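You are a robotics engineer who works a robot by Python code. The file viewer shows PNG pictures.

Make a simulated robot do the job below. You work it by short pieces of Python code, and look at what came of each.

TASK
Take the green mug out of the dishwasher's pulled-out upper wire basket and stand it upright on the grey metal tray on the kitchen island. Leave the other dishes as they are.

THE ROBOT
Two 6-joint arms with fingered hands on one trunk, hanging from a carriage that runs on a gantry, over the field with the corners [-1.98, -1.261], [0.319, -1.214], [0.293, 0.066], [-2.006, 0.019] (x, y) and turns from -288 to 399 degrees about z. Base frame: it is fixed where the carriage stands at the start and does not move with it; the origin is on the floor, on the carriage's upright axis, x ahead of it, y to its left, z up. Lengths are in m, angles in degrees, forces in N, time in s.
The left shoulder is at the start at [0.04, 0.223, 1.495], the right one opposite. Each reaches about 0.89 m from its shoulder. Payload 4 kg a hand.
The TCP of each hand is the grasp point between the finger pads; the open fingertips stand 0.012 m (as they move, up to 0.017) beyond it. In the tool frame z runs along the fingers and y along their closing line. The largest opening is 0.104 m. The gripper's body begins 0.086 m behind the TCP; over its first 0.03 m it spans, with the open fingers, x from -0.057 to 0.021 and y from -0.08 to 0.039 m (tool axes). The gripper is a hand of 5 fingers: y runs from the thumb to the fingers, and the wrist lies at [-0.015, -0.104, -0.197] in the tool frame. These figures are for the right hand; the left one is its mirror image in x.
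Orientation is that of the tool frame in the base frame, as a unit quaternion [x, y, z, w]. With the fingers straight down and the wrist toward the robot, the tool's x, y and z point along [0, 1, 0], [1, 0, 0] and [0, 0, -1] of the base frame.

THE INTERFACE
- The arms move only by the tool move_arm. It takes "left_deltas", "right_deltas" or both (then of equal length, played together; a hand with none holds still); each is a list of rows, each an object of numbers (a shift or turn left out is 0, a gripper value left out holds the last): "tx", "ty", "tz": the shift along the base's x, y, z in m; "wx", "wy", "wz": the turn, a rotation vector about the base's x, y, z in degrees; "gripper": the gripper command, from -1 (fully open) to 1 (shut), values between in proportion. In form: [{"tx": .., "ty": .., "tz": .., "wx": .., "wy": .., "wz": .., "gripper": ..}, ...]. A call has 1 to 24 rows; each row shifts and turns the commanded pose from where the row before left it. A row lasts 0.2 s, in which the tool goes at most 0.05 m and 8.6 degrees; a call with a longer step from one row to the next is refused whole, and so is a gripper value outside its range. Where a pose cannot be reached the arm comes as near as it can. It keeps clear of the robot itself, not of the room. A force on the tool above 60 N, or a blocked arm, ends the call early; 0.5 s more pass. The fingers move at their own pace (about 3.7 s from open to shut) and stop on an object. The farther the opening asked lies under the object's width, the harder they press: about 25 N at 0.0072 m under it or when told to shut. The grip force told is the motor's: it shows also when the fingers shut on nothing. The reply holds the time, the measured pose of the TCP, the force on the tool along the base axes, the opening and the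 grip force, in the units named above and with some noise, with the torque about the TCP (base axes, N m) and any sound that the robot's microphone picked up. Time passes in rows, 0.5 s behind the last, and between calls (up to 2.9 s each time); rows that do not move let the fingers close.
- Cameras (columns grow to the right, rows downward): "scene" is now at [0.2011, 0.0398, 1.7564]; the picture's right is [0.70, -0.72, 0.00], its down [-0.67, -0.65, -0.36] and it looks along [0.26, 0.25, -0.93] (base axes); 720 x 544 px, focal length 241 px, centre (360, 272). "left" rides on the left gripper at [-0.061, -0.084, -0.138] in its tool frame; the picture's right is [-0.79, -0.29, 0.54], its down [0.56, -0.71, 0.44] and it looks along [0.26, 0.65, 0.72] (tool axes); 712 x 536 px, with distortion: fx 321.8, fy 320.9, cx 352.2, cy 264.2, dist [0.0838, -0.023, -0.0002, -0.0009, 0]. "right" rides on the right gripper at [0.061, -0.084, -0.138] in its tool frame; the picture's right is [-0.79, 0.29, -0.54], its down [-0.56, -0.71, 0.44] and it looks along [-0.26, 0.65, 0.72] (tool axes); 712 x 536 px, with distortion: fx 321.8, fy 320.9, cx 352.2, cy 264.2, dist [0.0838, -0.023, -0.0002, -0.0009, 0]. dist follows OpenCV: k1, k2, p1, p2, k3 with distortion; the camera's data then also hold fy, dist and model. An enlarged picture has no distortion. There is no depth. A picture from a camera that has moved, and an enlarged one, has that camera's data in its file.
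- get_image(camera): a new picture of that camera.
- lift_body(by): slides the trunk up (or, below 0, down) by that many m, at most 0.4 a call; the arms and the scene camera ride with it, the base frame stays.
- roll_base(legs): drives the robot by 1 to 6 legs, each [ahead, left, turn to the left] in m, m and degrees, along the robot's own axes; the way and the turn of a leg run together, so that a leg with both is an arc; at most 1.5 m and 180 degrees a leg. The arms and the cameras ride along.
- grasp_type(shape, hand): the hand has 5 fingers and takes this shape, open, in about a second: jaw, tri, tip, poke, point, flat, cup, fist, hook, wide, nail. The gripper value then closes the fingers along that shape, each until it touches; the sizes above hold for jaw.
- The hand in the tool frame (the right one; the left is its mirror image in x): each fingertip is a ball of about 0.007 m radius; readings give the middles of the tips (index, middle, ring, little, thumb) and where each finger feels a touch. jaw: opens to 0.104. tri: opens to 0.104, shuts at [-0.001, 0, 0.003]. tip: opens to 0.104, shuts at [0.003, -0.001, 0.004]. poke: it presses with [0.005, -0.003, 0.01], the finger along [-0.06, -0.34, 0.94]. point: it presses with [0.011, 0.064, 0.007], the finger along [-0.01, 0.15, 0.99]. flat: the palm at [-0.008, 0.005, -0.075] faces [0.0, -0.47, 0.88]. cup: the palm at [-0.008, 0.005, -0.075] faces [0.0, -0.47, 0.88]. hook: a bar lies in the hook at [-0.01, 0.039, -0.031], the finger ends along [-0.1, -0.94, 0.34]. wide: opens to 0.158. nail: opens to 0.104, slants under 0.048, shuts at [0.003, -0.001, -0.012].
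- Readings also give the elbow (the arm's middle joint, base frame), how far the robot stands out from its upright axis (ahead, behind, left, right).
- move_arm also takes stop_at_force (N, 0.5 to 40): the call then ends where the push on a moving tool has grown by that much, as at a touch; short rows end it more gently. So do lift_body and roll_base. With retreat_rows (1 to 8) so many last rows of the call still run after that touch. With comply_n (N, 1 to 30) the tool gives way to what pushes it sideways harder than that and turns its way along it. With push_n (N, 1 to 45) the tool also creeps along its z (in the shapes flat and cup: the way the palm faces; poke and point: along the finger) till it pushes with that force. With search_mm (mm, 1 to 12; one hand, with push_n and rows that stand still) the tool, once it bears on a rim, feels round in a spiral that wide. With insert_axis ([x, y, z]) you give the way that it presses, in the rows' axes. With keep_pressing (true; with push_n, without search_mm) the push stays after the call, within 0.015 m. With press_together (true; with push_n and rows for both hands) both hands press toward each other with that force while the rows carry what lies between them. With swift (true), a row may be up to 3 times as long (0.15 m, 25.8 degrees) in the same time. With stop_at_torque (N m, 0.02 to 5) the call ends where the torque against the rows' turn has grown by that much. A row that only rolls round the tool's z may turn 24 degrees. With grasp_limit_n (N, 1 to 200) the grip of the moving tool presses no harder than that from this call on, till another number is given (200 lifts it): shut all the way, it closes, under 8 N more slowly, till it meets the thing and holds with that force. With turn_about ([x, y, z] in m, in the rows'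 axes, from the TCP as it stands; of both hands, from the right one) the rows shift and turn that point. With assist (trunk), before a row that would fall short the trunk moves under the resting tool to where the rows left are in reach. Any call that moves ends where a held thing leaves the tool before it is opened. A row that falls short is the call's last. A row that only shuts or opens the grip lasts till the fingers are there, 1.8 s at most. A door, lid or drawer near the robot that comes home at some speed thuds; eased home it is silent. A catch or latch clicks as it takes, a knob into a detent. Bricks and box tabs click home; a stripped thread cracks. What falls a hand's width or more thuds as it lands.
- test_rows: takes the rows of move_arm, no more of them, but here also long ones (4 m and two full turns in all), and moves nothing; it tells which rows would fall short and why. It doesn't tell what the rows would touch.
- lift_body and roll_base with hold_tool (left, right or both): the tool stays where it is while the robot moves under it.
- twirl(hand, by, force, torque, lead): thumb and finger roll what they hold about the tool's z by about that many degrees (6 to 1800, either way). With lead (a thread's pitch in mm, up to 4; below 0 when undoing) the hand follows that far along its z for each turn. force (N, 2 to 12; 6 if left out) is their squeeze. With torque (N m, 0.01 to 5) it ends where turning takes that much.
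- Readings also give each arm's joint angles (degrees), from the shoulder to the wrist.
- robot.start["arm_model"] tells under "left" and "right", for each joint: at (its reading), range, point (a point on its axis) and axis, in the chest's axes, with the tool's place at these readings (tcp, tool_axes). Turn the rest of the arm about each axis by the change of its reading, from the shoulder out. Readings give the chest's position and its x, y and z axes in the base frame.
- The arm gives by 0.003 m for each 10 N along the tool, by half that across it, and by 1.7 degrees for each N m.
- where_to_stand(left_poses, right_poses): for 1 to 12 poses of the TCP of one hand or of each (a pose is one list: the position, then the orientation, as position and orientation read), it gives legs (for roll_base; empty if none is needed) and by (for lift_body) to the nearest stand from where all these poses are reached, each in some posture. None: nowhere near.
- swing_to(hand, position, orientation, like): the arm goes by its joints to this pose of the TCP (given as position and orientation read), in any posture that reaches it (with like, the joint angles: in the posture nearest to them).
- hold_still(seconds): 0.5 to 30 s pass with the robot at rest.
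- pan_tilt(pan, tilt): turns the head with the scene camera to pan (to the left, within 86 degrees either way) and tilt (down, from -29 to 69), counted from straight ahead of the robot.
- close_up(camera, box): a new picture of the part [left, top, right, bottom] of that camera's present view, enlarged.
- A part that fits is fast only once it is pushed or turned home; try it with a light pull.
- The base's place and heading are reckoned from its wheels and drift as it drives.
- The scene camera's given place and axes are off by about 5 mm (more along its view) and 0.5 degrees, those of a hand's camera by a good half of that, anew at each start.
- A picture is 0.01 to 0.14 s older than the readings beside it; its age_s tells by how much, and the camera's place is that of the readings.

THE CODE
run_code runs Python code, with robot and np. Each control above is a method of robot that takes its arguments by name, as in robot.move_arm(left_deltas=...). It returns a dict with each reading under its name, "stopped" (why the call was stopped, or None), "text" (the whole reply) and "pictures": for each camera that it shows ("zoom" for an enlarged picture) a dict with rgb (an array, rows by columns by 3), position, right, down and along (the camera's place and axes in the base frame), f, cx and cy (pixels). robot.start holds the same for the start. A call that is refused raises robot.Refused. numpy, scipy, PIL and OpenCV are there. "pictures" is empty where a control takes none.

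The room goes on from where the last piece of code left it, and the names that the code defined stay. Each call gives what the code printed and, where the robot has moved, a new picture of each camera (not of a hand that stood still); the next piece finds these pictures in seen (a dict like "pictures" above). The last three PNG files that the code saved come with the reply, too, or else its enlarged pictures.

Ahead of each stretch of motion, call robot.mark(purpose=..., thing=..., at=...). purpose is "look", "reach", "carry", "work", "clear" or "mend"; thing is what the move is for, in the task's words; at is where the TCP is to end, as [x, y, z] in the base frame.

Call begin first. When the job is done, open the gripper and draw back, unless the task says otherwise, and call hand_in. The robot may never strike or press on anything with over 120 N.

Request:
begin()

```text
The code runs in /workdir/runs/start0.
t: 0.0
left_position: [0.2665, 0.3624, 0.9807]
left_orientation: [0.707, 0.707, 0.001, 0.0]
left_force: [0.3, 0.1, -0.1]
left_ft_torque: [-0.03, -0.04, 0.0]
left_gripper_width: 0.1037
left_grip_force: 0.1
left_shape: jaw
left_fingertips: [[-0.0105, 0.0582, 0.0029], [0.0098, 0.0585, 0.0039], [0.0312, 0.0591, -0.0001], [0.0553, 0.055, -0.0176], [0.0, -0.0594, 0.0019]]
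left_joint angles: [-43.8, 30.0, 0.0, 124.2, 6.8, -42.3, 24.6]
left_elbow: [-0.1444, 0.3954, 1.2617]
right_position: [0.6227, 0.006, 0.9814]
right_orientation: [0.708, 0.706, 0.0, 0.0]
right_force: [-0.7, 0.0, 0.8]
right_ft_torque: [-0.02, 0.02, 0.0]
right_gripper_width: 0.104
right_grip_force: 0.1
right_shape: jaw
right_fingertips: [[0.0112, 0.0577, 0.0031], [-0.01, 0.0588, 0.004], [-0.0307, 0.0584, 0.0002], [-0.0552, 0.0547, -0.0183], [-0.0001, -0.0587, 0.0024]]
right_joint angles: [28.4, -16.8, 0.0, 59.7, 158.9, 52.6, -169.3]
right_elbow: [0.222, -0.1218, 1.22]
trunk travel left (down, up): [-0.748, 0.052]
robot x, y, heading: [-0.0001, 0.0046, -0.2]
stands out: [0.699, 0.219, 0.468, 0.292]
chest position: [-0.0006, 0.0001, 1.4942]
chest axes: [[1.0, 0.0, 0.0], [0.0, 1.0, 0.0], [0.0, 0.0, 1.0]]
head pan, tilt: [44.1, 68.8]
at 0 s; pictures: scene, right, left
```

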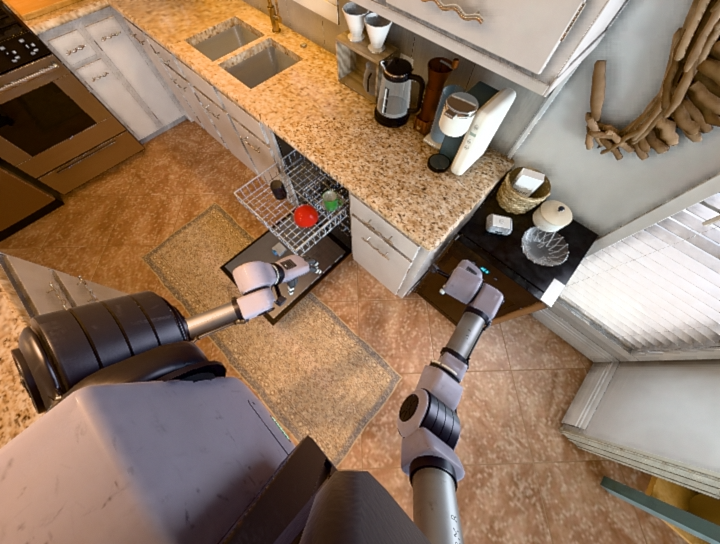

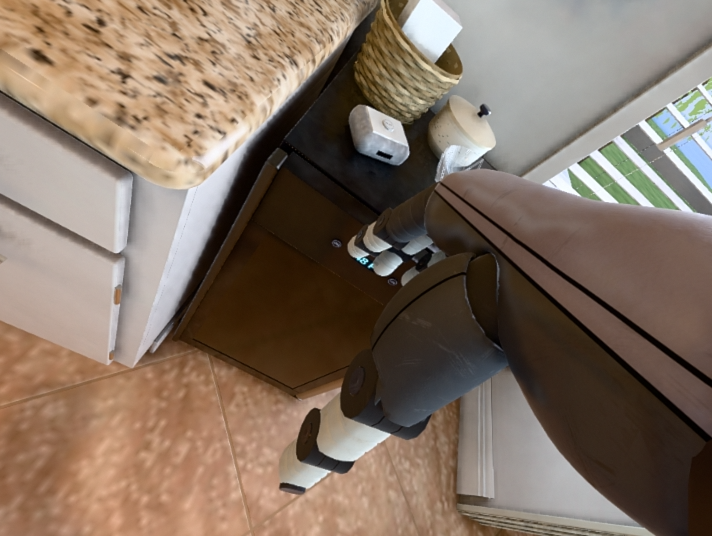

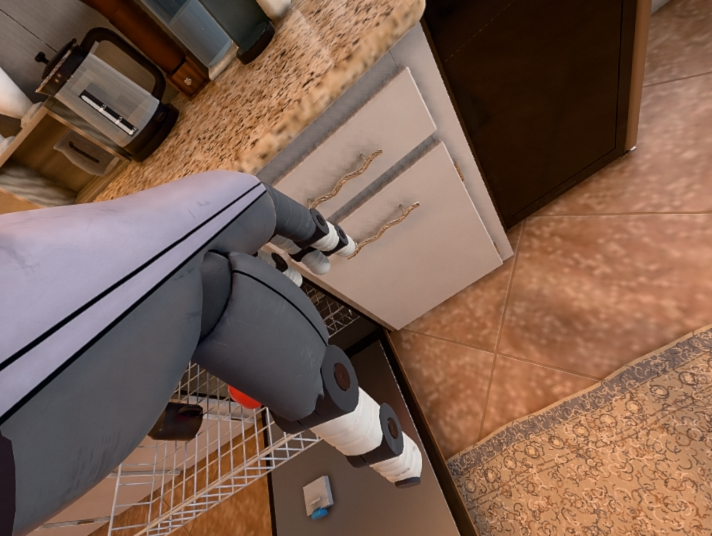

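```python
import json
s=robot.start
print({k:(v if k not in('pictures',) else list(v)) for k,v in s.items() if k!='text'})
r=robot.close_up(camera='scene',box=[220,130,370,270])
print(r['text'])
from PIL import Image
p=r['pictures']['zoom']
print({k:v for k,v in p.items() if k!='rgb'},p['rgb'].shape)
Image.fromarray(p['rgb']).save('z1.png')
z1=p
```

```text
{'stopped': None, 't': 0.0, 'left_position': [0.2665, 0.3624, 0.9807], 'left_orientation': [0.707, 0.707, 0.001, 0.0], 'left_force': [0.3, 0.1, -0.1], 'left_ft_torque': [-0.03, -0.04, 0.0], 'left_gripper_width': 0.1037, 'left_grip_force': 0.1, 'left_shape': 'jaw', 'left_fingertips': [[-0.0105, 0.0582, 0.0029], [0.0098, 0.0585, 0.0039], [0.0312, 0.0591, -0.0001], [0.0553, 0.055, -0.0176], [0.0, -0.0594, 0.0019]], 'left_joint angles': [-43.8, 30.0, 0.0, 124.2, 6.8, -42.3, 24.6], 'left_elbow': [-0.1444, 0.3954, 1.2617], 'right_position': [0.6227, 0.006, 0.9814], 'right_orientation': [0.708, 0.706, 0.0, 0.0], 'right_force': [-0.7, 0.0, 0.8], 'right_ft_torque': [-0.02, 0.02, 0.0], 'right_gripper_width': 0.104, 'right_grip_force': 0.1, 'right_shape': 'jaw', 'right_fingertips': [[0.0112, 0.0577, 0.0031], [-0.01, 0.0588, 0.004], [-0.0307, 0.0584, 0.0002], [-0.0552, 0.0547, -0.0183], [-0.0001, -0.0587, 0.0024]], 'right_joint angles': [28.4, -16.8, 0.0, 59.7, 158.9, 52.6, -169.3], 'right_elbow': [0.222, -0.1218, 1.22], 'trunk travel left (down, up)': [-0.748, 0.052], 'robot x, y, heading': [-0.0001, 0.0046, -0.2], 'stands out': [0.699, 0.219, 0.468, 0.292], 'chest position': [-0.0006, 0.0001, 1.4942], 'chest axes': [[1.0, 0.0, 0.0], [0.0, 1.0, 0.0], [0.0, 0.0, 1.0]], 'head pan, tilt': [44.1, 68.8], 'pictures': ['scene', 'right', 'left'], 'arm_model': {'left': {'at': [-43.84, 29.95, 0.0, 124.18, 6.78, -42.33, 24.61], 'range': [[-66.0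, 170.0], [-23.0, 147.0], [0.0, 0.0], [2.0, 144.0], [-164.0, 164.0], [-115.0, 115.0], [-172.0, 172.0]], 'point': [[0.04, 0.1523, 0.0], [0.04, 0.223, 0.0], [-0.022, 0.2745, -0.0645], [-0.1447, 0.3948, -0.236], [-0.0552, 0.3796, -0.2854], [0.1618, 0.3776, -0.3163], [0.1949, 0.3776, -0.3602]], 'axis': [[0.0, -1.0, 0.0], [0.7212, 0.0, -0.6927], [0.0, 0.0, 0.0], [-0.3458, -0.8665, -0.3601], [-0.9338, 0.2805, 0.222], [-0.3326, -0.9091, -0.2506], [-0.6018, 0.0, 0.7986]], 'slides': [False, False, False, False, False, False, False], 'tcp': [0.2662, 0.3625, -0.5135], 'tool_axes': [[0.0001, 1.0, 0.0], [1.0, -0.0001, 0.0], [0.0, 0.0, -1.0]]}, 'right': {'at': [28.4, -16.81, 0.0, 59.66, 158.87, 52.62, -169.34], 'range': [[-66.0, 170.0], [-23.0, 147.0], [0.0, 0.0], [2.0, 144.0], [-164.0, 164.0], [-115.0, 115.0], [-172.0, 172.0]], 'point': [[0.04, -0.1524, 0.0], [0.04, -0.223, 0.0], [0.087, -0.1931, -0.0869], [0.2233, -0.1235, -0.2754], [0.3195, -0.1015, -0.3061], [0.5181, -0.0093, -0.3162], [0.5512, -0.0094, -0.3601]], 'axis': [[0.0, -1.0, 0.0], [-0.8796, 0.0, -0.4757], [0.0, 0.0, 0.0], [0.1375, -0.9573, -0.2543], [0.9892, 0.1461, -0.0148], [-0.1468, 0.9829, -0.1114], [0.6018, -0.0006, -0.7986]], 'slides': [False, False, False, False, False, False, False], 'tcp': [0.6226, 0.0056, -0.5134], 'tool_axes': [[0.0009, 1.0, 0.0], [1.0, -0.0009, 0.0], [0.0, 0.0, -1.0]]}}}
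3.89 times; it has an f, cx and cy of its own
{'position': array([0.2011, 0.0398, 1.7564]), 'right': array([ 0.6955, -0.7186,  0.    ]), 'down': array([-0.6697, -0.6482, -0.3624]), 'along': array([ 0.2604,  0.252 , -0.932 ]), 'f': 937.6, 'cx': 612.6, 'cy': 551.8, 'age_s': 0.095} (544, 720, 3)
at 0 s; pictures: z1.png
```

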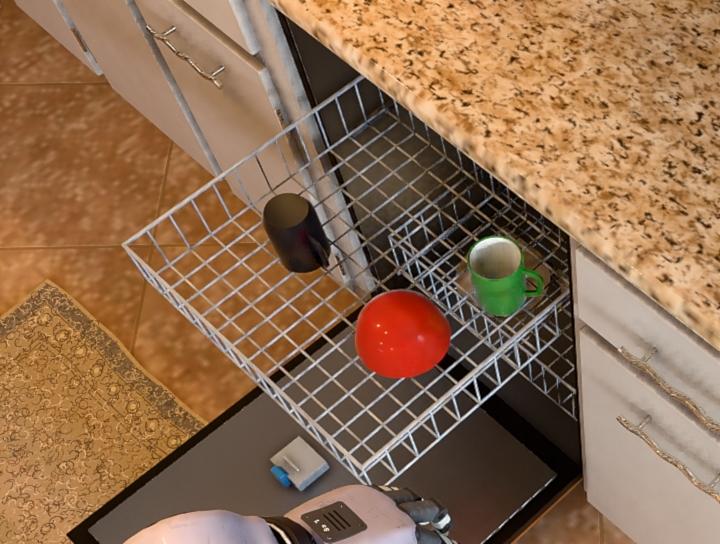

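```python
def save(p,n): Image.fromarray(p['rgb']).save(n)
def ray(p,u,v):
    if 'dist' in p and p.get('dist') is not None:
        import cv2
        K=np.array([[p['f'],0,p['cx']],[0,p.get('fy',p['f']),p['cy']],[0,0,1]])
        x,y=cv2.undistortPoints(np.array([[[u,v]]],float),K,np.array(p['dist'],float))[0,0]
    else:
        x=(u-p['cx'])/p['f'];y=(v-p['cy'])/p['f']
    d=np.array(p['along'])+x*np.array(p['right'])+y*np.array(p['down'])
    return np.array(p['position']),d/np.linalg.norm(d)
def atz(p,u,v,z):
    o,d=ray(p,u,v);return o+d*(z-o[2])/d[2]
def proj(p,P):
    P=np.atleast_2d(np.array(P,float))-np.array(p['position'])
    c=np.stack([P@np.array(p['right']),P@np.array(p['down']),P@np.array(p['along'])],1)
    if p.get('dist') is not None:
        import cv2
        K=np.array([[p['f'],0,p['cx']],[0,p.get('fy',p['f']),p['cy']],[0,0,1]])
        return cv2.projectPoints(c,np.zeros(3),np.zeros(3),K,np.array(p['dist'],float))[0][:,0]
    return np.stack([p['cx']+p['f']*c[:,0]/c[:,2],p['cy']+p['f']*c[:,1]/c[:,2]],1)
def tri(obs):
    A=np.zeros((3,3));b=np.zeros(3);R=[]
    for p,u,v in obs:
        o,d=ray(p,u,v);M=np.eye(3)-np.outer(d,d);A+=M;b+=M@o;R.append((M,o))
    X=np.linalg.solve(A,b)
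    return X,[round(float(np.linalg.norm(M@(X-o))),4) for M,o in R]
np.set_printoptions(precision=4,suppress=True)
S0=robot.start['pictures']['scene'];L0=robot.start['pictures']['left'];R0=robot.start['pictures']['right']
z2=robot.close_up(camera='scene',box=[285,170,365,230])['pictures']['zoom'];save(z2,'z2.png')
print({k:v for k,v in z2.items() if k!='rgb'})
print({k:v for k,v in L0.items() if k!='rgb'})
z3=robot.close_up(camera='left',box=[100,330,380,536])['pictures']['zoom'];save(z3,'z3.png')
```

```text
{'position': array([0.2011, 0.0398, 1.7564]), 'right': array([ 0.6955, -0.7186,  0.    ]), 'down': array([-0.6697, -0.6482, -0.3624]), 'along': array([ 0.2604,  0.252 , -0.932 ]), 'f': 2171.5, 'cx': 675.0, 'cy': 920.0, 'age_s': 0.095}
{'position': array([0.1806, 0.3019, 1.1179]), 'right': array([-0.2887, -0.7887, -0.5428]), 'down': array([-0.7057,  0.5584, -0.436 ]), 'along': array([ 0.647 ,  0.2571, -0.7179]), 'f': 321.8, 'cx': 352.2, 'cy': 264.2, 'fy': 320.9, 'dist': array([ 0.0838, -0.023 , -0.0002, -0.0009,  0.    ]), 'model': 'radial', 'age_s': 0.105}
at 0 s; pictures: z2.png, z3.png
```

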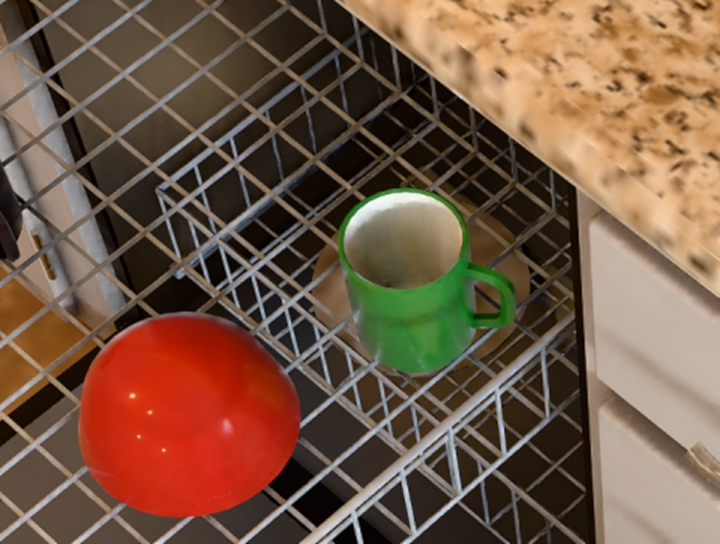

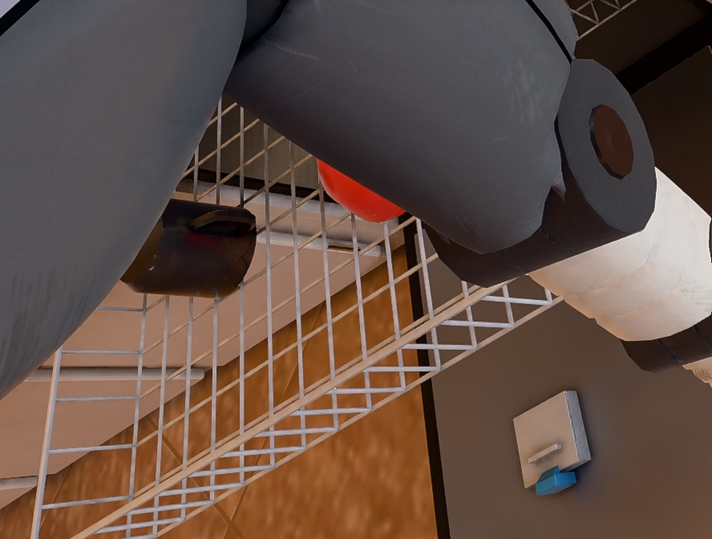

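```python
robot.mark(purpose='look',thing='grey metal tray on the kitchen island',at=[0.2665,0.3624,0.9807])
r=robot.pan_tilt(pan=86,tilt=42)
print(r['text'])
S1=robot.get_image(camera='scene')['pictures']['scene']
print({k:v for k,v in S1.items() if k!='rgb'})
```

```text
t: 1.5
left_position: [0.2665, 0.3624, 0.9807]
left_orientation: [0.707, 0.707, 0.001, 0.0]
left_force: [-0.4, 0.2, -0.2]
left_ft_torque: [-0.01, 0.0, 0.02]
left_gripper_width: 0.1037
left_grip_force: 0.1
left_shape: jaw
left_fingertips: [[-0.0105, 0.0582, 0.0029], [0.0098, 0.0585, 0.0039], [0.0312, 0.0591, -0.0001], [0.0553, 0.055, -0.0176], [0.0, -0.0594, 0.0019]]
left_joint angles: [-43.8, 30.0, 0.0, 124.2, 6.8, -42.3, 24.6]
left_elbow: [-0.1444, 0.3954, 1.2617]
right_position: [0.6227, 0.006, 0.9814]
right_orientation: [0.708, 0.706, 0.0, 0.0]
right_force: [-0.2, 0.2, -0.4]
right_ft_torque: [0.01, 0.02, 0.01]
right_gripper_width: 0.104
right_grip_force: 0.0
right_shape: jaw
right_fingertips: [[0.0112, 0.0577, 0.0031], [-0.01, 0.0588, 0.004], [-0.0307, 0.0584, 0.0002], [-0.0552, 0.0547, -0.0183], [-0.0001, -0.0587, 0.0024]]
right_joint angles: [28.4, -16.8, 0.0, 59.7, 158.9, 52.6, -169.3]
right_elbow: [0.222, -0.1218, 1.22]
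trunk travel left (down, up): [-0.748, 0.052]
robot x, y, heading: [-0.0001, 0.0046, -0.2]
stands out: [0.699, 0.219, 0.468, 0.292]
chest position: [-0.0006, 0.0001, 1.4942]
chest axes: [[1.0, 0.0, 0.0], [0.0, 1.0, 0.0], [0.0, 0.0, 1.0]]
head pan, tilt: [86.0, 42.0]
{'position': array([0.166 , 0.086 , 1.7905]), 'right': array([ 0.9976, -0.0695,  0.    ]), 'down': array([-0.0465, -0.6678, -0.7429]), 'along': array([ 0.0517,  0.7411, -0.6694]), 'f': 241.3, 'cx': 360.0, 'cy': 272.0, 'age_s': 0.088}
at 1 s; pictures: scene
```

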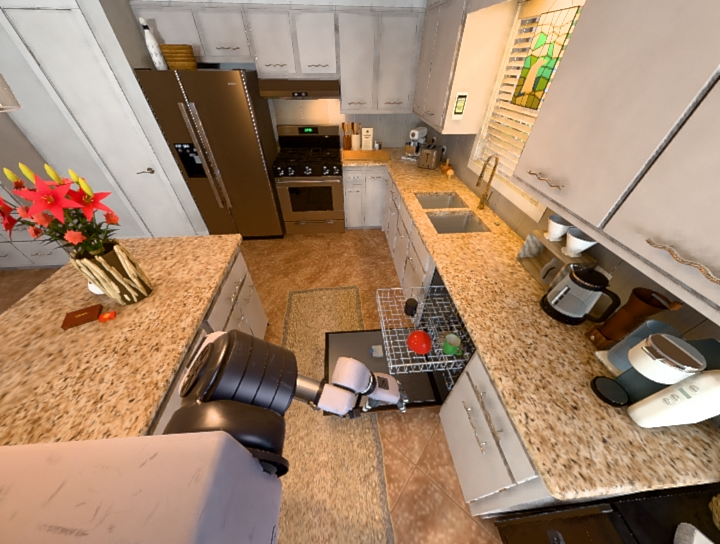

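```python
z4=robot.close_up(camera='scene',box=[365,275,495,385])['pictures']['zoom'];save(z4,'z4.png')
z5=robot.close_up(camera='scene',box=[400,315,480,375])['pictures']['zoom'];save(z5,'z5.png')
z6=robot.close_up(camera='scene',box=[0,220,300,460])['pictures']['zoom'];save(z6,'z6.png')
for n,uv in dict(c1=(555,497),c2=(475,345),c3=(390,165),i1=(241,235),i2=(147,433),i3=(0,315)).items(): print(n,atz(S1,*uv,0.92))
print(atz(S0,433,250,.92),atz(R0,190,165,.92))
print(tri([(S0,433,250),(S1,555,498),(R0,190,165)]))
```

```text
c1 [0.6865 0.1258 0.92  ]
c2 [0.6655 0.5786 0.92  ]
c3 [0.6687 2.7197 0.92  ]
i1 [-0.5128  1.4616  0.92  ]
i2 [-0.4765  0.3526  0.92  ]
i3 [-1.4028  0.874   0.92  ]
[0.696 0.127 0.92 ] [0.7049 0.1363 0.92  ]
(array([0.6646, 0.1214, 0.9654]), [0.0039, 0.0056, 0.0021])
at 1 s; pictures: z4.png, z5.png, z6.png
```

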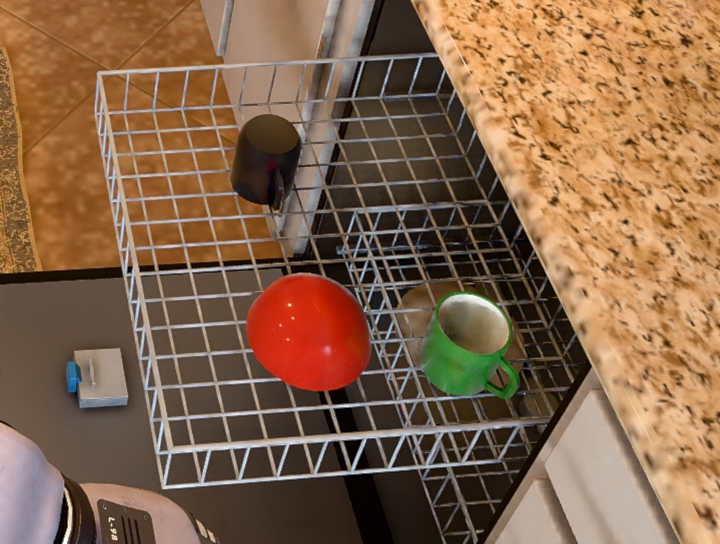

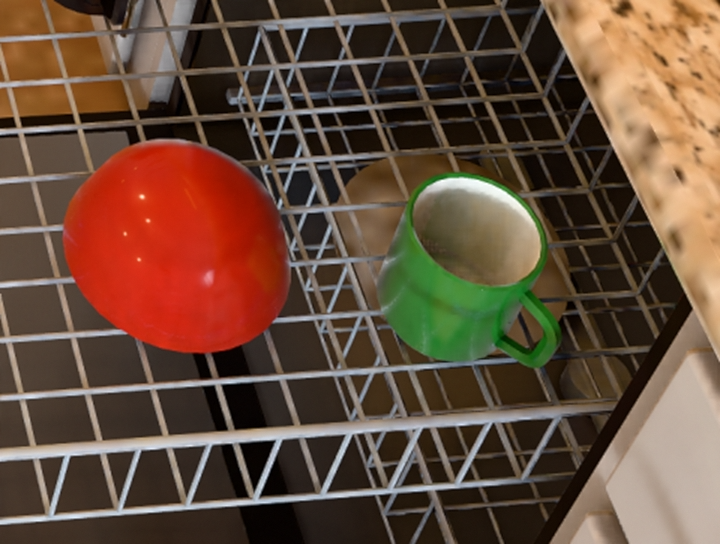

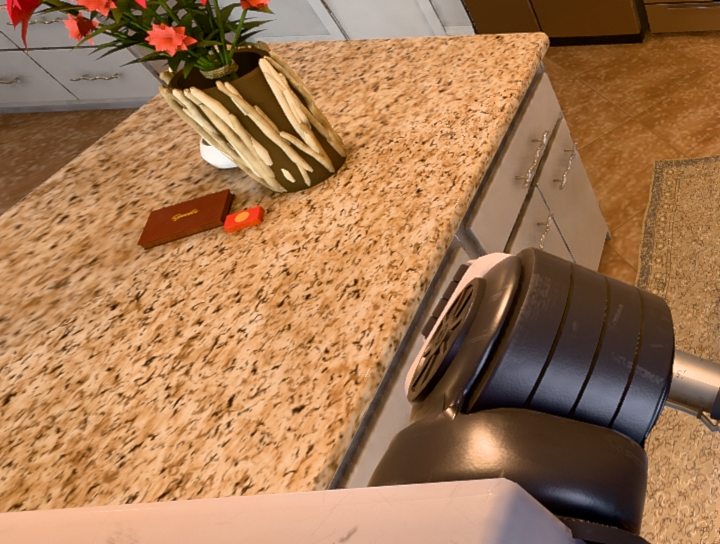

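```python
for z in [0.55,0.6,0.65,0.7,0.75]:
    print(z)
    print('  near rim z4',atz(z4,168,450,z)[:2],atz(z4,540,421,z)[:2],' z1',atz(z1,363,470,z)[:2],atz(z1,560,300,z)[:2],' z3',atz(z3,75,538,z)[:2],atz(z3,500,285,z)[:2])
    print('  far rim z4',atz(z4,99,73,z)[:2],atz(z4,435,55,z)[:2],' z1',atz(z1,123,244,z)[:2],atz(z1,360,78,z)[:2],' z3',atz(z3,60,350,z)[:2],atz(z3,35,535,z)[:2])
    print('  mug rim',atz(z2,403,239,z),atz(z5,477,231,z))
print(tri([(z2,403,239),(z5,477,231)]))
print(tri([(z1,123,244),(z4,99,73)]))
print(tri([(z1,282,477),(z4,73,377),(z3,556,482)]))
```

```text
0.55
  near rim z4 [0.3762 0.6967] [0.7919 0.7013]  z1 [0.3802 0.7095] [0.781  0.7139]  z3 [0.3913 1.2844] [0.4001 0.7495]
  far rim z4 [0.3707 1.263 ] [0.864 1.265]  z1 [0.3748 1.2863] [0.8639 1.2853]  z3 [0.5787 1.3534] [0.4129 1.3523]
  mug rim [0.7662 0.8437 0.55  ] [0.7622 0.8258 0.55  ]
0.6
  near rim z4 [0.3678 0.6721] [0.7666 0.6765]  z1 [0.3728 0.6818] [0.757 0.686]  z3 [0.3728 1.1979] [0.3807 0.7101]
  far rim z4 [0.3625 1.2156] [0.8359 1.2175]  z1 [0.3676 1.2346] [0.8365 1.2337]  z3 [0.5437 1.2609] [0.3925 1.2598]
  mug rim [0.7427 0.8103 0.6   ] [0.7382 0.796  0.6   ]
0.65
  near rim z4 [0.3593 0.6475] [0.7414 0.6517]  z1 [0.3654 0.654 ] [0.733 0.658]  z3 [0.3542 1.1114] [0.3614 0.6707]
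  far rim z4 [0.3542 1.1681] [0.8077 1.1699]  z1 [0.3604 1.183 ] [0.809  1.1821]  z3 [0.5086 1.1683] [0.372  1.1673]
  mug rim [0.7193 0.777  0.65  ] [0.7142 0.7661 0.65  ]
0.7
  near rim z4 [0.3508 0.6229] [0.7162 0.6269]  z1 [0.3579 0.6263] [0.7089 0.6301]  z3 [0.3357 1.0249] [0.3421 0.6313]
  far rim z4 [0.346  1.1207] [0.7796 1.1224]  z1 [0.3532 1.1313] [0.7815 1.1305]  z3 [0.4736 1.0757] [0.3516 1.0748]
  mug rim [0.6959 0.7437 0.7   ] [0.6901 0.7363 0.7   ]
0.75
  near rim z4 [0.3424 0.5982] [0.691  0.6021]  z1 [0.3505 0.5985] [0.6849 0.6021]  z3 [0.3171 0.9384] [0.3228 0.5919]
  far rim z4 [0.3377 1.0732] [0.7515 1.0749]  z1 [0.346  1.0796] [0.754  1.0788]  z3 [0.4385 0.9831] [0.3311 0.9824]
  mug rim [0.6725 0.7104 0.75  ] [0.6661 0.7065 0.75  ]
(array([0.6619, 0.6985, 0.7656]), [0.003, 0.003])
(array([0.3398, 1.0628, 0.7637]), [0.0045, 0.0045])
(array([0.3148, 0.9788, 0.2255]), [0.0052, 0.0042, 0.0012])
at 1 s; pictures: none, as the robot has not moved
```

```python
from scipy.optimize import least_squares
from scipy.spatial.transform import Rotation as Rot
import cv2
def aty(p,u,v,y):
    o,d=ray(p,u,v);return o+d*(y-o[1])/d[1]
def atx(p,u,v,x):
    o,d=ray(p,u,v);return o+d*(x-o[0])/d[0]
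print('basket floor',aty(z4,165,486,0.6475),aty(z4,97,115,1.168),aty(z4,440,95,1.17))
def circ(c,r,n=120):
    a=np.linspace(0,2*np.pi,n);return np.array(c)+r*np.stack([np.cos(a),np.sin(a),0*a],1)
def fitc(p,pts,z):
    Q=np.array([atz(p,*q,z)[:2] for q in pts])
    f=least_squares(lambda w:np.linalg.norm(Q-w[:2],axis=1)-w[2],[*Q.mean(0),.04]);return f.x,np.abs(f.fun).max()
for z in(.67,.685,.70):
    print(z,'rim',fitc(z2,[(338,240),(403,188),(469,238),(405,291),(357,203),(450,203),(357,277)],z),fitc(z5,[(406,215),(455,172),(548,250),(500,290),(515,192),(435,266)],z))
    print('  handle',atz(z2,507,281,z-.015),atz(z5,553,328,z-.015))
print('bottom',fitc(z2,[(358,340),(380,364),(415,374),(450,363),(473,338)],.59),fitc(z5,[(379,290),(388,325),(420,352),(460,361),(495,350)],.59))
print('bowl',fitc(z5,[(64,235),(85,295),(140,340),(205,352),(265,330),(291,275)],.59))
print('dark',atz(z4,264,178,.59))
print('fridge',atz(S0,415,290,0),atz(R0,178,338,0),atz(R0,298,398,0),tri([(S0,458,233),(R0,281,150)]))
print('cab',atz(S0,400,298,0),atz(R0,130,368,0),atz(L0,513,256,0))
for z in(.9,.92,.94,.96):
    print(z,'edge',atz(z1,272,0,z)[:2],atz(z1,715,345,z)[:2],atz(z4,412,0,z)[:2],atz(z4,675,540,z)[:2],atz(R0,0,88,z)[:2],atz(R0,150,178,z)[:2],atz(L0,255,172,z)[:2],atz(L0,415,22,z)[:2])
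```

```text
basket floor [0.363  0.6475 0.5717] [0.3555 1.168  0.5673] [0.8343 1.17   0.5692]
0.67 rim (array([0.7101, 0.7639, 0.0392]), np.float64(0.001135343788845826)) (array([0.7047, 0.7552, 0.0396]), np.float64(0.0005686095455151863))
  handle [0.7398 0.7048 0.655 ] [0.7328 0.6984 0.655 ]
0.685 rim (array([0.703 , 0.7539, 0.0387]), np.float64(0.0011196680195093359)) (array([0.6975, 0.7462, 0.039 ]), np.float64(0.000560997637931604))
  handle [0.7324 0.6958 0.67  ] [0.7253 0.6904 0.67  ]
0.7 rim (array([0.696 , 0.7439, 0.0381]), np.float64(0.0011039922502451421)) (array([0.6903, 0.7372, 0.0385]), np.float64(0.000553385730105882))
  handle [0.7251 0.6867 0.685 ] [0.7178 0.6823 0.685 ]
bottom (array([0.708, 0.763, 0.039]), np.float64(0.0005038167638030111)) (array([0.7031, 0.753 , 0.0376]), np.float64(0.0008275923984579006))
bowl (array([0.5516, 0.8019, 0.0696]), np.float64(0.0002948519896655011))
dark [0.5513 1.0268 0.59  ]
fridge [0.8768 0.1128 0.    ] [0.8781 0.1011 0.    ] [ 0.8869 -0.3361  0.    ] (array([0.894 , 0.1115, 0.8262]), [0.0027, 0.0027])
cab [0.7501 0.1538 0.    ] [0.7538 0.1524 0.    ] [0.7811 0.1363 0.    ]
0.9 edge [0.68   1.1057] [0.6876 0.3579] [0.6699 1.0172] [0.6775 0.4301] [0.6868 0.2406] [0.691  0.1528] [0.6503 0.4699] [0.6586 0.1736]
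0.92 edge [0.6688 1.0808] [0.6763 0.3505] [0.6586 0.9963] [0.666  0.4224] [0.6732 0.2247] [0.677 0.145] [0.6071 0.4545] [0.6148 0.1854]
0.94 edge [0.6576 1.0559] [0.6649 0.343 ] [0.6473 0.9754] [0.6545 0.4146] [0.6596 0.2089] [0.6631 0.1371] [0.564  0.4391] [0.5709 0.1971]
0.96 edge [0.6464 1.031 ] [0.6535 0.3356] [0.636  0.9545] [0.643  0.4069] [0.646 0.193] [0.6491 0.1293] [0.5209 0.4236] [0.527  0.2089]
at 1 s; pictures: none, as the robot has not moved
```

```python
AM=robot.start['arm_model']
def fk(side,q):
    m=AM[side];R=np.eye(3);t=np.zeros(3);pts=[]
    for i in range(7):
        a=np.array(m['axis'][i]);p=np.array(m['point'][i])
        pts.append(R@p+t)
        if np.linalg.norm(a)<.5: continue
        Ri=Rot.from_rotvec(a/np.linalg.norm(a)*np.radians(q[i]-m['at'][i])).as_matrix()
        t=R@(p-Ri@p)+t;R=R@Ri
    return R@np.array(m['tcp'])+t,R@np.array(m['tool_axes']).T,np.array(pts)
def ik(side,P,Rm,q0):
    m=AM[side];idx=[0,1,3,4,5,6];lo=np.array(m['range'])[idx,0];hi=np.array(m['range'])[idx,1]
    def f(w):
        q=np.zeros(7);q[idx]=w;p,R,_=fk(side,q)
        return np.r_[p-P,0.3*Rot.from_matrix(R@Rm.T).as_rotvec()]
    s=least_squares(f,np.clip(np.array(q0)[idx],lo+.01,hi-.01),bounds=(lo,hi));q=np.zeros(7);q[idx]=s.x
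    return q,np.linalg.norm(s.fun)
def graspR(phi,th):
    ph=np.radians(phi);t=np.radians(th)
    y=np.array([np.cos(ph),np.sin(ph),0]);h=np.array([np.sin(ph),-np.cos(ph),0])
    z=h*np.sin(t)+np.array([0,0,-np.cos(t)]);return np.stack([np.cross(y,z),y,z],1)
G=np.array([.714,.769,.625])
for phi,th in[(50,35),(40,35),(60,35),(50,25)]:
  for ch in([.25,.05,1.15],[.28,.05,1.15],[.28,.05,1.10]):
    q,e=ik('left',G-ch,graspR(phi,th),AM['left']['at']);p,R,pts=fk('left',q)
    print(phi,th,ch,q.round(0),round(e,4),'elbow',(pts[3]+ch).round(2),'wrist',(pts[5]+ch).round(2))
Rg=graspR(50,35);qg=Rot.from_matrix(Rg).as_quat()
print(robot.where_to_stand(left_poses=[[*G,*qg],[.60,.77,.78,*qg]])['text'])
```

```text
50 35 [0.25, 0.05, 1.15] [ 28.  48.   0.  22.  95. -35. -19.] 0.0046 elbow [0.42 0.53 0.96] wrist [0.55 0.77 0.78]
50 35 [0.28, 0.05, 1.15] [ 13.  51.   0.  37.  99. -32. -11.] 0.0 elbow [0.4  0.54 0.95] wrist [0.55 0.77 0.78]
50 35 [0.28, 0.05, 1.1] [ -2.  58.   0.  58.  90. -26.  14.] 0.0 elbow [0.34 0.56 0.92] wrist [0.55 0.77 0.78]
40 35 [0.25, 0.05, 1.15] [ 28.  50.   0.  22.  97. -42. -28.] 0.0233 elbow [0.42 0.53 0.97] wrist [0.55 0.77 0.79]
40 35 [0.28, 0.05, 1.15] [ 24.  51.   0.  21. 103. -44. -31.] 0.0142 elbow [0.44 0.54 0.97] wrist [0.55 0.78 0.79]
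40 35 [0.28, 0.05, 1.1] [ 12.  57.   0.  40. 103. -42. -15.] 0.0 elbow [0.39 0.56 0.92] wrist [0.55 0.8  0.78]
60 35 [0.25, 0.05, 1.15] [ 12.  46.   0.  44.  70. -23.  23.] 0.0 elbow [0.37 0.52 0.92] wrist [0.55 0.74 0.78]
60 35 [0.28, 0.05, 1.15] [  2.  49.   0.  53.  70. -20.  30.] 0.0 elbow [0.36 0.53 0.93] wrist [0.55 0.74 0.78]
60 35 [0.28, 0.05, 1.1] [ -8.  55.   0.  66.  58. -19.  53.] 0.0 elbow [0.32 0.56 0.9 ] wrist [0.55 0.74 0.78]
50 25 [0.25, 0.05, 1.15] [ 18.  46.   0.  40.  67. -31.   9.] 0.0 elbow [0.39 0.52 0.93] wrist [0.57 0.75 0.8 ]
50 25 [0.28, 0.05, 1.15] [  7.  49.   0.  50.  68. -29.  17.] 0.0 elbow [0.38 0.53 0.93] wrist [0.57 0.75 0.8 ]
50 25 [0.28, 0.05, 1.1] [ -3.  56.   0.  64.  63. -29.  34.] 0.0 elbow [0.34 0.56 0.91] wrist [0.57 0.75 0.8 ]
legs: [[0.2314, 0.0615, 0.0], [0.0, 0.0, 15.0]]
by: -0.6
at 1 s; pictures: scene
```

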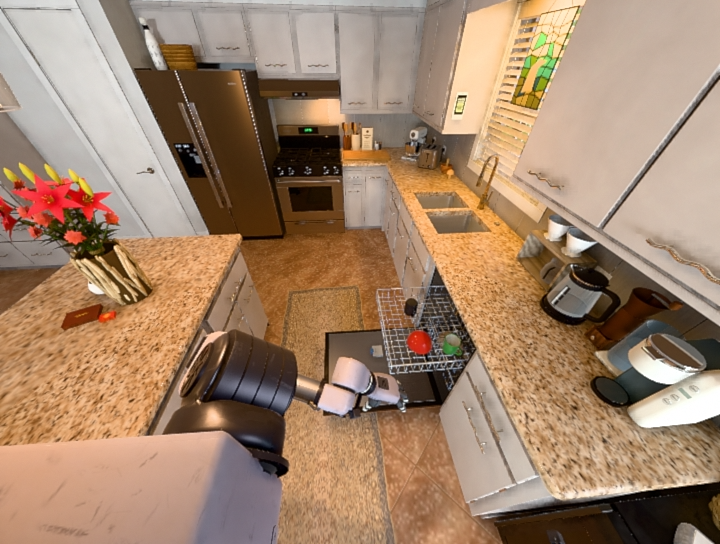

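```python
Rg=graspR(50,30);qg=Rot.from_matrix(Rg).as_quat()
last=dict(robot.start)
def pose(side,r=None):
    r=r or last;return np.array(r[side+'_position']),Rot.from_quat(r[side+'_orientation']).as_matrix()
def seg(P0,R0_,P1,R1,n=None,step=.04,ang=7,**kw):
    d=np.array(P1)-np.array(P0);w=np.degrees(Rot.from_matrix(R1@R0_.T).as_rotvec())
    n=n or max(1,int(np.ceil(max(np.linalg.norm(d)/step,np.linalg.norm(w)/ang))))
    return [dict(zip(['tx','ty','tz','wx','wy','wz'],map(float,np.r_[d,w]/n)),**kw) for _ in range(n)]
def show(r,keys=None):
    global last
    last={**last,**{k:v for k,v in r.items() if k!='pictures'}}
    for k in keys or['stopped','left_position','left_orientation','left_force','left_ft_torque','left_gripper_width','left_grip_force','left_joint angles','left_elbow','right_position','right_elbow','robot x, y, heading','chest position','stands out']:
        print(k,r.get(k))
for P,ch in[([.29,.56,1.0],[0,0,1.494]),([.56,.615,.84],[.27,.055,1.334]),([.56,.615,.84],[.27,.055,1.22]),([.56,.615,.84],[.27,.055,1.114]),([.57,.77,.80],[.27,.055,1.114]),([.68,.797,.70],[.27,.055,1.114]),(G,[.27,.055,1.114])]:
    q,e=ik('left',np.array(P)-ch,Rg,AM['left']['at']);p,R,pts=fk('left',q)
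    print(P,q.round(0),round(e,4),'elbow',(pts[3]+ch).round(2),'wrist',(pts[5]+ch).round(2))
PR,RR=pose('right');PL,RL=pose('left')
for tgt,Rt in[([.30,-.30,1.05],RR),([.33,-.22,1.08],Rot.from_rotvec([0,-np.radians(25),0]).as_matrix()@RR)]:
    q=AM['right']['at']
    for s_ in np.linspace(0,1,5):
        Ri=Rot.from_rotvec(s_*Rot.from_matrix(Rt@RR.T).as_rotvec()).as_matrix()@RR
        q,e=ik('right',PR+s_*(np.array(tgt)-PR)-[0,0,1.494],Ri,q);print(q.round(0),round(e,4),fk('right',q)[2][3].round(2))
    print(robot.test_rows(left_deltas=seg(PL,RL,[.29,.56,1.0],Rg,n=11),right_deltas=seg(PR,RR,tgt,Rt,n=11))['text'])
```

```text
[0.29, 0.56, 1.0] [-54.  65.   0.  90. -51. -15. 172.] 0.0238 elbow [-0.06  0.53  1.38] wrist [0.16 0.54 1.16]
[0.56, 0.615, 0.84] [-54.  65.   0.  90. -51. -15. 172.] 0.0238 elbow [0.21 0.59 1.22] wrist [0.43 0.59 1.  ]
[0.56, 0.615, 0.84] [-61.  76.   0. 102. -41. -33. 172.] 0.101 elbow [0.25 0.61 1.15] wrist [0.45 0.55 0.92]
[0.56, 0.615, 0.84] [-49.  69.   0. 131. -15. -68. 134.] 0.1751 elbow [0.24 0.6  1.01] wrist [0.49 0.44 0.91]
[0.57, 0.77, 0.8] [-47.  81.   0.  48.   3.  40. 135.] 0.0924 elbow [0.29 0.62 1.06] wrist [0.45 0.86 0.92]
[0.68, 0.797, 0.7] [-20.  72.   0.  70.  90. -19.  32.] 0.0 elbow [0.3  0.61 1.01] wrist [0.53 0.79 0.86]
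[0.714 0.769 0.625] [  1.  54.   0.  58.  74. -28.  22.] 0.0 elbow [0.35 0.56 0.91] wrist [0.56 0.76 0.79]
[  28.  -17.    0.   60.  159.   53. -169.] 0.0 [ 0.22 -0.12 -0.28]
[  12.  -13.    0.   88.  163.   63. -172.] 0.0359 [ 0.14 -0.15 -0.32]
[  -4.   -8.    0.  110.  164.   68. -172.] 0.0615 [ 0.05 -0.18 -0.34]
[ -19.   -1.    0.  127.  164.   70. -172.] 0.0829 [-0.04 -0.22 -0.34]
[-66. 132.   0. 140. 164.  56. -38.] 0.0491 [ 0.26 -0.48  0.07]
left hand would fall short: row 8, 9, 10, 11 (row 8: joint 6 at its end (1 is at the shoulder); short by 0.008 m and 2.0 degrees; another posture of the arm reaches the last pose; with assist the robot looks for a place from which the rows are in reach)
right hand would fall short: row 1, 2, 3, 4, 5, 6, 7, 8, 9, 10, 11 (row 1: the arm would meet the robot's body; short by 0.032 m and 0.0 degrees; another posture of the arm reaches the last pose; with assist the robot looks for a place from which the rows are in reach)
left fingertips at the last pose, as now bent (base frame): [[0.335, 0.598, 1.004], [0.322, 0.61, 0.992], [0.307, 0.623, 0.985], [0.281, 0.639, 0.989], [0.252, 0.515, 0.999]]
right fingertips at the last pose, as now bent (base frame): [[0.358, -0.289, 1.046], [0.359, -0.31, 1.045], [0.359, -0.331, 1.049], [0.355, -0.355, 1.067], [0.241, -0.3, 1.047]]
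[  28.  -17.    0.   60.  159.   53. -169.] 0.0 [ 0.22 -0.12 -0.28]
[   9.  -17.    0.   88.  159.   55. -172.] 0.034 [ 0.12 -0.12 -0.32]
[  -8.  -11.    0.  110.  164.   51. -172.] 0.0552 [ 0.02 -0.16 -0.34]
[ -25.   -6.    0.  126.  164.   43. -172.] 0.0568 [-0.08 -0.19 -0.32]
[ -42.   29.    0.  140.  164.   36. -139.] 0.0207 [-0.14 -0.39 -0.24]
left hand would fall short: row 8, 9, 10, 11 (row 8: joint 6 at its end (1 is at the shoulder); short by 0.008 m and 2.0 degrees; another posture of the arm reaches the last pose; with assist the robot looks for a place from which the rows are in reach)
right hand would fall short: row 1, 2, 3, 4, 5, 6, 7, 8, 9, 10, 11 (row 1: the arm would meet the robot's body; short by 0.03 m and 2.0 degrees; no clear posture reaches the last pose from here; it does with the tool turned by [10.0, 11.0, 4.0] degrees about the base axes; with assist the robot looks for a place from which the rows are in reach)
left fingertips at the last pose, as now bent (base frame): [[0.335, 0.598, 1.004], [0.322, 0.61, 0.992], [0.307, 0.623, 0.985], [0.281, 0.639, 0.989], [0.252, 0.515, 0.999]]
right fingertips at the last pose, as now bent (base frame): [[0.384, -0.209, 1.102], [0.385, -0.23, 1.101], [0.383, -0.251, 1.105], [0.372, -0.275, 1.12], [0.277, -0.22, 1.053]]
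at 1 s; pictures: scene
```

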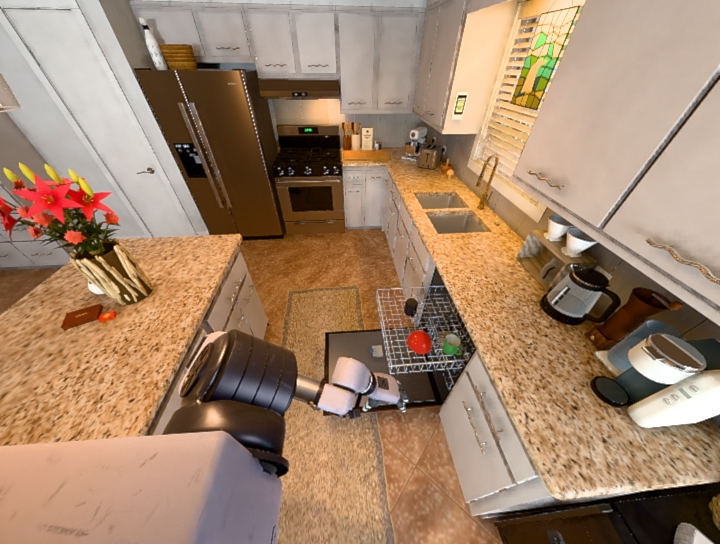

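```python
ch=np.array([.28,.055,1.144])
for phi,th in[(50,30),(50,20),(40,20),(30,20),(40,12),(55,15),(30,10)]:
    R_=graspR(phi,th);q=np.array([5,50,0,50,60,-30,20.]);print(phi,th)
    for P in[G,G-R_[:,2]*.08,[.64,.76,.73],[.57,.73,.77],[.55,.65,.78]]:
        q,e=ik('left',np.array(P)-ch,R_,q);p,R,pts=fk('left',q)
        print('   ',np.round(P,3),q.round(0),round(e,4),'elbow',(pts[3]+ch).round(2),'wrist',(pts[5]+ch).round(3),'cam',(P+R_@[-.061,-.084,-.138]).round(3))
```

```text
50 30
    [0.714 0.769 0.625] [  5.  51.   0.  51.  79. -27.  12.] 0.0 elbow [0.37 0.55 0.93] wrist [0.561 0.761 0.788] cam [0.648 0.715 0.775]
    [0.683 0.795 0.694] [-14.  66.   0.  65.  88. -22.  24.] 0.0 elbow [0.32 0.59 1.  ] wrist [0.531 0.787 0.858] cam [0.617 0.741 0.844]
    [0.64 0.76 0.73] [-57.  91.   0.  81.  99.  12.  50.] 0.0207 elbow [0.34 0.62 1.12] wrist [0.496 0.764 0.877] cam [0.574 0.706 0.88 ]
    [0.57 0.73 0.77] [-56.  79.   0.  68.  32.  24. 106.] 0.0873 elbow [0.28 0.62 1.08] wrist [0.446 0.798 0.876] cam [0.504 0.676 0.92 ]
    [0.55 0.65 0.78] [-66.  92.   0. 102. 134.  38.  14.] 0.1282 elbow [0.34 0.62 1.12] wrist [0.433 0.634 0.813] cam [0.484 0.596 0.93 ]
50 20
    [0.714 0.769 0.625] [  4.  49.   0.  56.  53. -30.  30.] 0.0 elbow [0.36 0.54 0.92] wrist [0.584 0.741 0.805] cam [0.668 0.698 0.776]
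    [0.693 0.787 0.7  ] [-13.  64.   0.  72.  58. -29.  47.] 0.0 elbow [0.31 0.59 0.99] wrist [0.563 0.759 0.88 ] cam [0.647 0.716 0.851]
    [0.64 0.76 0.73] [-47.  81.   0.  69. -23.   5. 154.] 0.0174 elbow [0.3  0.62 1.08] wrist [0.522 0.741 0.9  ] cam [0.594 0.689 0.881]
    [0.57 0.73 0.77] [-50.  80.   0.  67. -11.  12. 141.] 0.0964 elbow [0.29 0.62 1.08] wrist [0.499 0.764 0.893] cam [0.524 0.659 0.921]
    [0.55 0.65 0.78] [-64.  80.   0.  99. -35. -35. 167.] 0.1266 elbow [0.28 0.62 1.09] wrist [0.464 0.575 0.842] cam [0.504 0.579 0.931]
40 20
    [0.714 0.769 0.625] [  9.  50.   0.  49.  72. -34.   3.] 0.0 elbow [0.38 0.54 0.93] wrist [0.582 0.764 0.805] cam [0.656 0.707 0.776]
    [0.696 0.79  0.7  ] [ -6.  64.   0.  64.  78. -33.  17.] 0.0 elbow [0.33 0.59 0.99] wrist [0.564 0.785 0.88 ] cam [0.639 0.728 0.851]
    [0.64 0.76 0.73] [-48.  95.   0.  73. 164.  -8. -26.] 0.0131 elbow [0.36 0.62 1.14] wrist [0.516 0.764 0.902] cam [0.582 0.698 0.881]
    [0.57 0.73 0.77] [-46.  92.   0.  66. 164. -21. -30.] 0.0889 elbow [0.35 0.62 1.13] wrist [0.491 0.794 0.903] cam [0.512 0.668 0.921]
    [0.55 0.65 0.78] [-55.  96.   0.  91. 164.  11. -24.] 0.135 elbow [0.37 0.62 1.14] wrist [0.499 0.668 0.854] cam [0.492 0.588 0.931]
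30 20
    [0.714 0.769 0.625] [ 23.  50.   0.  31.  84. -44. -28.] 0.0 elbow [0.43 0.54 0.95] wrist [0.583 0.787 0.805] cam [0.646 0.718 0.776]
    [0.7   0.793 0.7  ] [  7.  61.   0.  52.  89. -44. -10.] 0.0 elbow [0.37 0.58 0.98] wrist [0.569 0.811 0.88 ] cam [0.633 0.742 0.851]
    [0.64 0.76 0.73] [-44.  93.   0.  69. 164. -19. -37.] 0.0031 elbow [0.35 0.62 1.13] wrist [0.511 0.781 0.908] cam [0.572 0.709 0.881]
    [0.57 0.73 0.77] [-42.  90.   0.  61. 164. -33. -40.] 0.076 elbow [0.34 0.62 1.12] wrist [0.484 0.814 0.913] cam [0.502 0.679 0.921]
    [0.55 0.65 0.78] [-47.  92.   0.  76. 164. -20. -36.] 0.1274 elbow [0.35 0.62 1.13] wrist [0.505 0.746 0.882] cam [0.482 0.599 0.931]
40 12
    [0.714 0.769 0.625] [  7.  49.   0.  55.  53. -35.  15.] 0.0 elbow [0.38 0.54 0.92] wrist [0.598 0.745 0.815] cam [0.67  0.691 0.773]
    [0.703 0.782 0.703] [ -6.  62.   0.  70.  58. -37.  30.] 0.0 elbow [0.33 0.58 0.98] wrist [0.587 0.757 0.893] cam [0.659 0.704 0.851]
    [0.64 0.76 0.73] [-47.  83.   0.  67. -35.  10. 155.] 0.0139 elbow [0.31 0.62 1.09] wrist [0.534 0.743 0.912] cam [0.596 0.682 0.878]
    [0.57 0.73 0.77] [-49.  82.   0.  64. -23.  16. 143.] 0.0925 elbow [0.3  0.62 1.09] wrist [0.513 0.765 0.907] cam [0.526 0.652 0.918]
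    [0.55 0.65 0.78] [-58.  79.   0. 101. -15. -33. 132.] 0.1295 elbow [0.28 0.62 1.08] wrist [0.5   0.582 0.861] cam [0.506 0.572 0.928]
55 15
    [0.714 0.769 0.625] [  4.  47.   0.  59.  35. -34.  46.] 0.0 elbow [0.36 0.53 0.91] wrist [0.6   0.721 0.812] cam [0.685 0.687 0.774]
    [0.697 0.781 0.702] [-12.  61.   0.  75.  41. -36.  61.] 0.0 elbow [0.32 0.58 0.98] wrist [0.583 0.733 0.889] cam [0.668 0.699 0.851]
    [0.64 0.76 0.73] [-54.  86.   0.  79.   3. -11. 135.] 0.0223 elbow [0.32 0.62 1.1 ] wrist [0.538 0.72  0.899] cam [0.611 0.678 0.879]
    [0.57 0.73 0.77] [-55.  84.   0.  70. -35.   1. 172.] 0.0992 elbow [0.31 0.62 1.1 ] wrist [0.511 0.726 0.884] cam [0.541 0.648 0.919]
    [0.55 0.65 0.78] [-57.  76.   0. 112. -10. -54. 137.] 0.1177 elbow [0.27 0.61 1.07] wrist [0.496 0.53  0.873] cam [0.521 0.568 0.929]
30 10
    [0.714 0.769 0.625] [ 11.  49.   0.  50.  64. -38.  -5.] 0.0 elbow [0.39 0.54 0.93] wrist [0.599 0.759 0.817] cam [0.659 0.696 0.771]
    [0.707 0.781 0.704] [ -1.  61.   0.  66.  68. -40.  10.] 0.0 elbow [0.35 0.58 0.98] wrist [0.592 0.771 0.895] cam [0.652 0.708 0.85 ]
    [0.64 0.76 0.73] [-47.  89.   0.  81.  80.  -6.  38.] 0.0205 elbow [0.34 0.62 1.12] wrist [0.539 0.761 0.909] cam [0.585 0.687 0.876]
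    [0.57 0.73 0.77] [-50.  96.   0.  67. 164. -20. -39.] 0.0885 elbow [0.37 0.62 1.14] wrist [0.506 0.788 0.912] cam [0.515 0.657 0.916]
    [0.55 0.65 0.78] [-57.  99.   0.  89. 164.   7. -34.] 0.1348 elbow [0.38 0.62 1.15] wrist [0.509 0.678 0.863] cam [0.495 0.577 0.926]
at 1 s; pictures: none, as the robot has not moved
```

```python
def Rz(a): return Rot.from_euler('z',a,degrees=True).as_matrix()
for phi,th in[(50,28),(45,22)]:
  for ch,hd in[([.28,.055,1.10],10),([.28,.055,1.10],15),([.28,.055,1.095],20),([.28,.055,1.02],25)]:
    ch=np.array(ch);R_=graspR(phi,th);q=np.array([5,50,0,50,60,-30,20.]);print(phi,th,ch,hd)
    for P in[G,G-R_[:,2]*.08,[.63,.79,.71],[.57,.79,.72]]:
        q,e=ik('left',Rz(-hd)@(np.array(P)-ch),Rz(-hd)@R_,q);p,R,pts=fk('left',q)
        print('   ',np.round(P,3),q.round(0),round(e,4),'elbow',(Rz(hd)@pts[3]+ch).round(2),'wrist',(Rz(hd)@pts[5]+ch).round(3))
```

```text
50 28 [0.28  0.055 1.1  ] 10
    [0.714 0.769 0.625] [ 20.  42.   0.  55.  55. -40.  19.] 0.0 elbow [0.35 0.53 0.87] wrist [0.566 0.757 0.792]
    [0.685 0.793 0.696] [ 11.  53.   0.  68.  61. -44.  28.] 0.0 elbow [0.3  0.56 0.9 ] wrist [0.537 0.781 0.863]
    [0.63 0.79 0.71] [-10.  67.   0.  80.  71. -31.  40.] 0.0 elbow [0.23 0.6  0.96] wrist [0.482 0.778 0.877]
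    [0.57 0.79 0.72] [-43.  97.   0.  76. 164. -10. -20.] 0.009 elbow [0.27 0.63 1.11] wrist [0.427 0.785 0.882]
50 28 [0.28  0.055 1.1  ] 15
    [0.714 0.769 0.625] [ 30.  35.   0.  48.  50. -43.  12.] 0.0 elbow [0.37 0.51 0.87] wrist [0.566 0.757 0.792]
    [0.685 0.793 0.696] [ 23.  44.   0.  63.  54. -50.  21.] 0.0 elbow [0.32 0.54 0.88] wrist [0.537 0.781 0.863]
    [0.63 0.79 0.71] [  7.  55.   0.  77.  62. -45.  31.] 0.0 elbow [0.24 0.57 0.91] wrist [0.482 0.778 0.877]
    [0.57 0.79 0.72] [-16.  72.   0.  86.  74. -28.  40.] 0.0 elbow [0.18 0.6  0.99] wrist [0.422 0.778 0.887]
50 28 [0.28  0.055 1.095] 20
    [0.714 0.769 0.625] [ 39.  29.   0.  40.  46. -44.   6.] 0.0 elbow [0.39 0.51 0.88] wrist [0.566 0.757 0.792]
    [0.685 0.793 0.696] [ 33.  36.   0.  57.  47. -54.  16.] 0.0 elbow [0.34 0.53 0.88] wrist [0.537 0.781 0.863]
    [0.63 0.79 0.71] [ 19.  45.   0.  73.  54. -53.  24.] 0.0 elbow [0.26 0.54 0.88] wrist [0.482 0.778 0.877]
    [0.57 0.79 0.72] [  4.  57.   0.  83.  65. -45.  31.] 0.0 elbow [0.18 0.57 0.91] wrist [0.422 0.778 0.887]
50 28 [0.28  0.055 1.02 ] 25
    [0.714 0.769 0.625] [ 42.  25.   0.  51.  37. -55.  14.] 0.0 elbow [0.37 0.5  0.81] wrist [0.566 0.757 0.792]
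    [0.685 0.793 0.696] [ 42.  31.   0.  61.  41. -64.  18.] 0.0 elbow [0.35 0.53 0.82] wrist [0.537 0.781 0.863]
    [0.63 0.79 0.71] [ 31.  40.   0.  76.  48. -66.  25.] 0.0 elbow [0.28 0.54 0.81] wrist [0.482 0.778 0.877]
    [0.57 0.79 0.72] [ 18.  52.   0.  87.  59. -61.  31.] 0.0 elbow [0.19 0.56 0.83] wrist [0.422 0.778 0.887]
45 22 [0.28  0.055 1.1  ] 10
    [0.714 0.769 0.625] [ 22.  41.   0.  54.  51. -44.  13.] 0.0 elbow [0.37 0.53 0.87] wrist [0.578 0.757 0.802]
    [0.693 0.79  0.699] [ 16.  51.   0.  67.  56. -49.  22.] 0.0 elbow [0.32 0.56 0.9 ] wrist [0.557 0.778 0.876]
    [0.63 0.79 0.71] [ -7.  66.   0.  80.  68. -37.  33.] 0.0 elbow [0.24 0.59 0.96] wrist [0.494 0.778 0.887]
    [0.57 0.79 0.72] [-46. 101.   0.  76. 164. -10. -23.] 0.0089 elbow [0.29 0.63 1.12] wrist [0.439 0.785 0.892]
45 22 [0.28  0.055 1.1  ] 15
    [0.714 0.769 0.625] [ 32.  34.   0.  47.  46. -46.   7.] 0.0 elbow [0.38 0.51 0.88] wrist [0.578 0.757 0.802]
    [0.693 0.79  0.699] [ 28.  42.   0.  61.  49. -55.  15.] 0.0 elbow [0.34 0.54 0.89] wrist [0.557 0.778 0.876]
    [0.63 0.79 0.71] [ 10.  53.   0.  76.  59. -50.  24.] 0.0 elbow [0.25 0.56 0.9 ] wrist [0.494 0.778 0.887]
    [0.57 0.79 0.72] [-12.  70.   0.  86.  72. -34.  33.] 0.0 elbow [0.18 0.59 0.98] wrist [0.434 0.778 0.897]
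45 22 [0.28  0.055 1.095] 20
    [0.714 0.769 0.625] [ 42.  28.   0.  38.  42. -46.   1.] 0.0 elbow [0.4  0.51 0.89] wrist [0.578 0.757 0.802]
    [0.693 0.79  0.699] [ 37.  34.   0.  55.  43. -57.  10.] 0.0 elbow [0.36 0.53 0.89] wrist [0.557 0.778 0.876]
    [0.63 0.79 0.71] [ 22.  43.   0.  72.  51. -58.  17.] 0.0 elbow [0.28 0.54 0.88] wrist [0.494 0.778 0.887]
    [0.57 0.79 0.72] [  7.  56.   0.  83.  62. -51.  24.] 0.0 elbow [0.19 0.56 0.91] wrist [0.434 0.778 0.897]
45 22 [0.28  0.055 1.02 ] 25
    [0.714 0.769 0.625] [ 45.  24.   0.  48.  34. -57.   8.] 0.0 elbow [0.39 0.5  0.82] wrist [0.578 0.757 0.802]
    [0.693 0.79  0.699] [ 46.  29.   0.  58.  36. -67.  11.] 0.0 elbow [0.37 0.52 0.83] wrist [0.557 0.778 0.876]
    [0.63 0.79 0.71] [ 34.  38.   0.  74.  45. -70.  17.] 0.0 elbow [0.29 0.54 0.81] wrist [0.494 0.778 0.887]
    [0.57 0.79 0.72] [ 22.  50.   0.  85.  56. -67.  23.] 0.0 elbow [0.21 0.56 0.83] wrist [0.434 0.778 0.897]
at 1 s; pictures: none, as the robot has not moved
```

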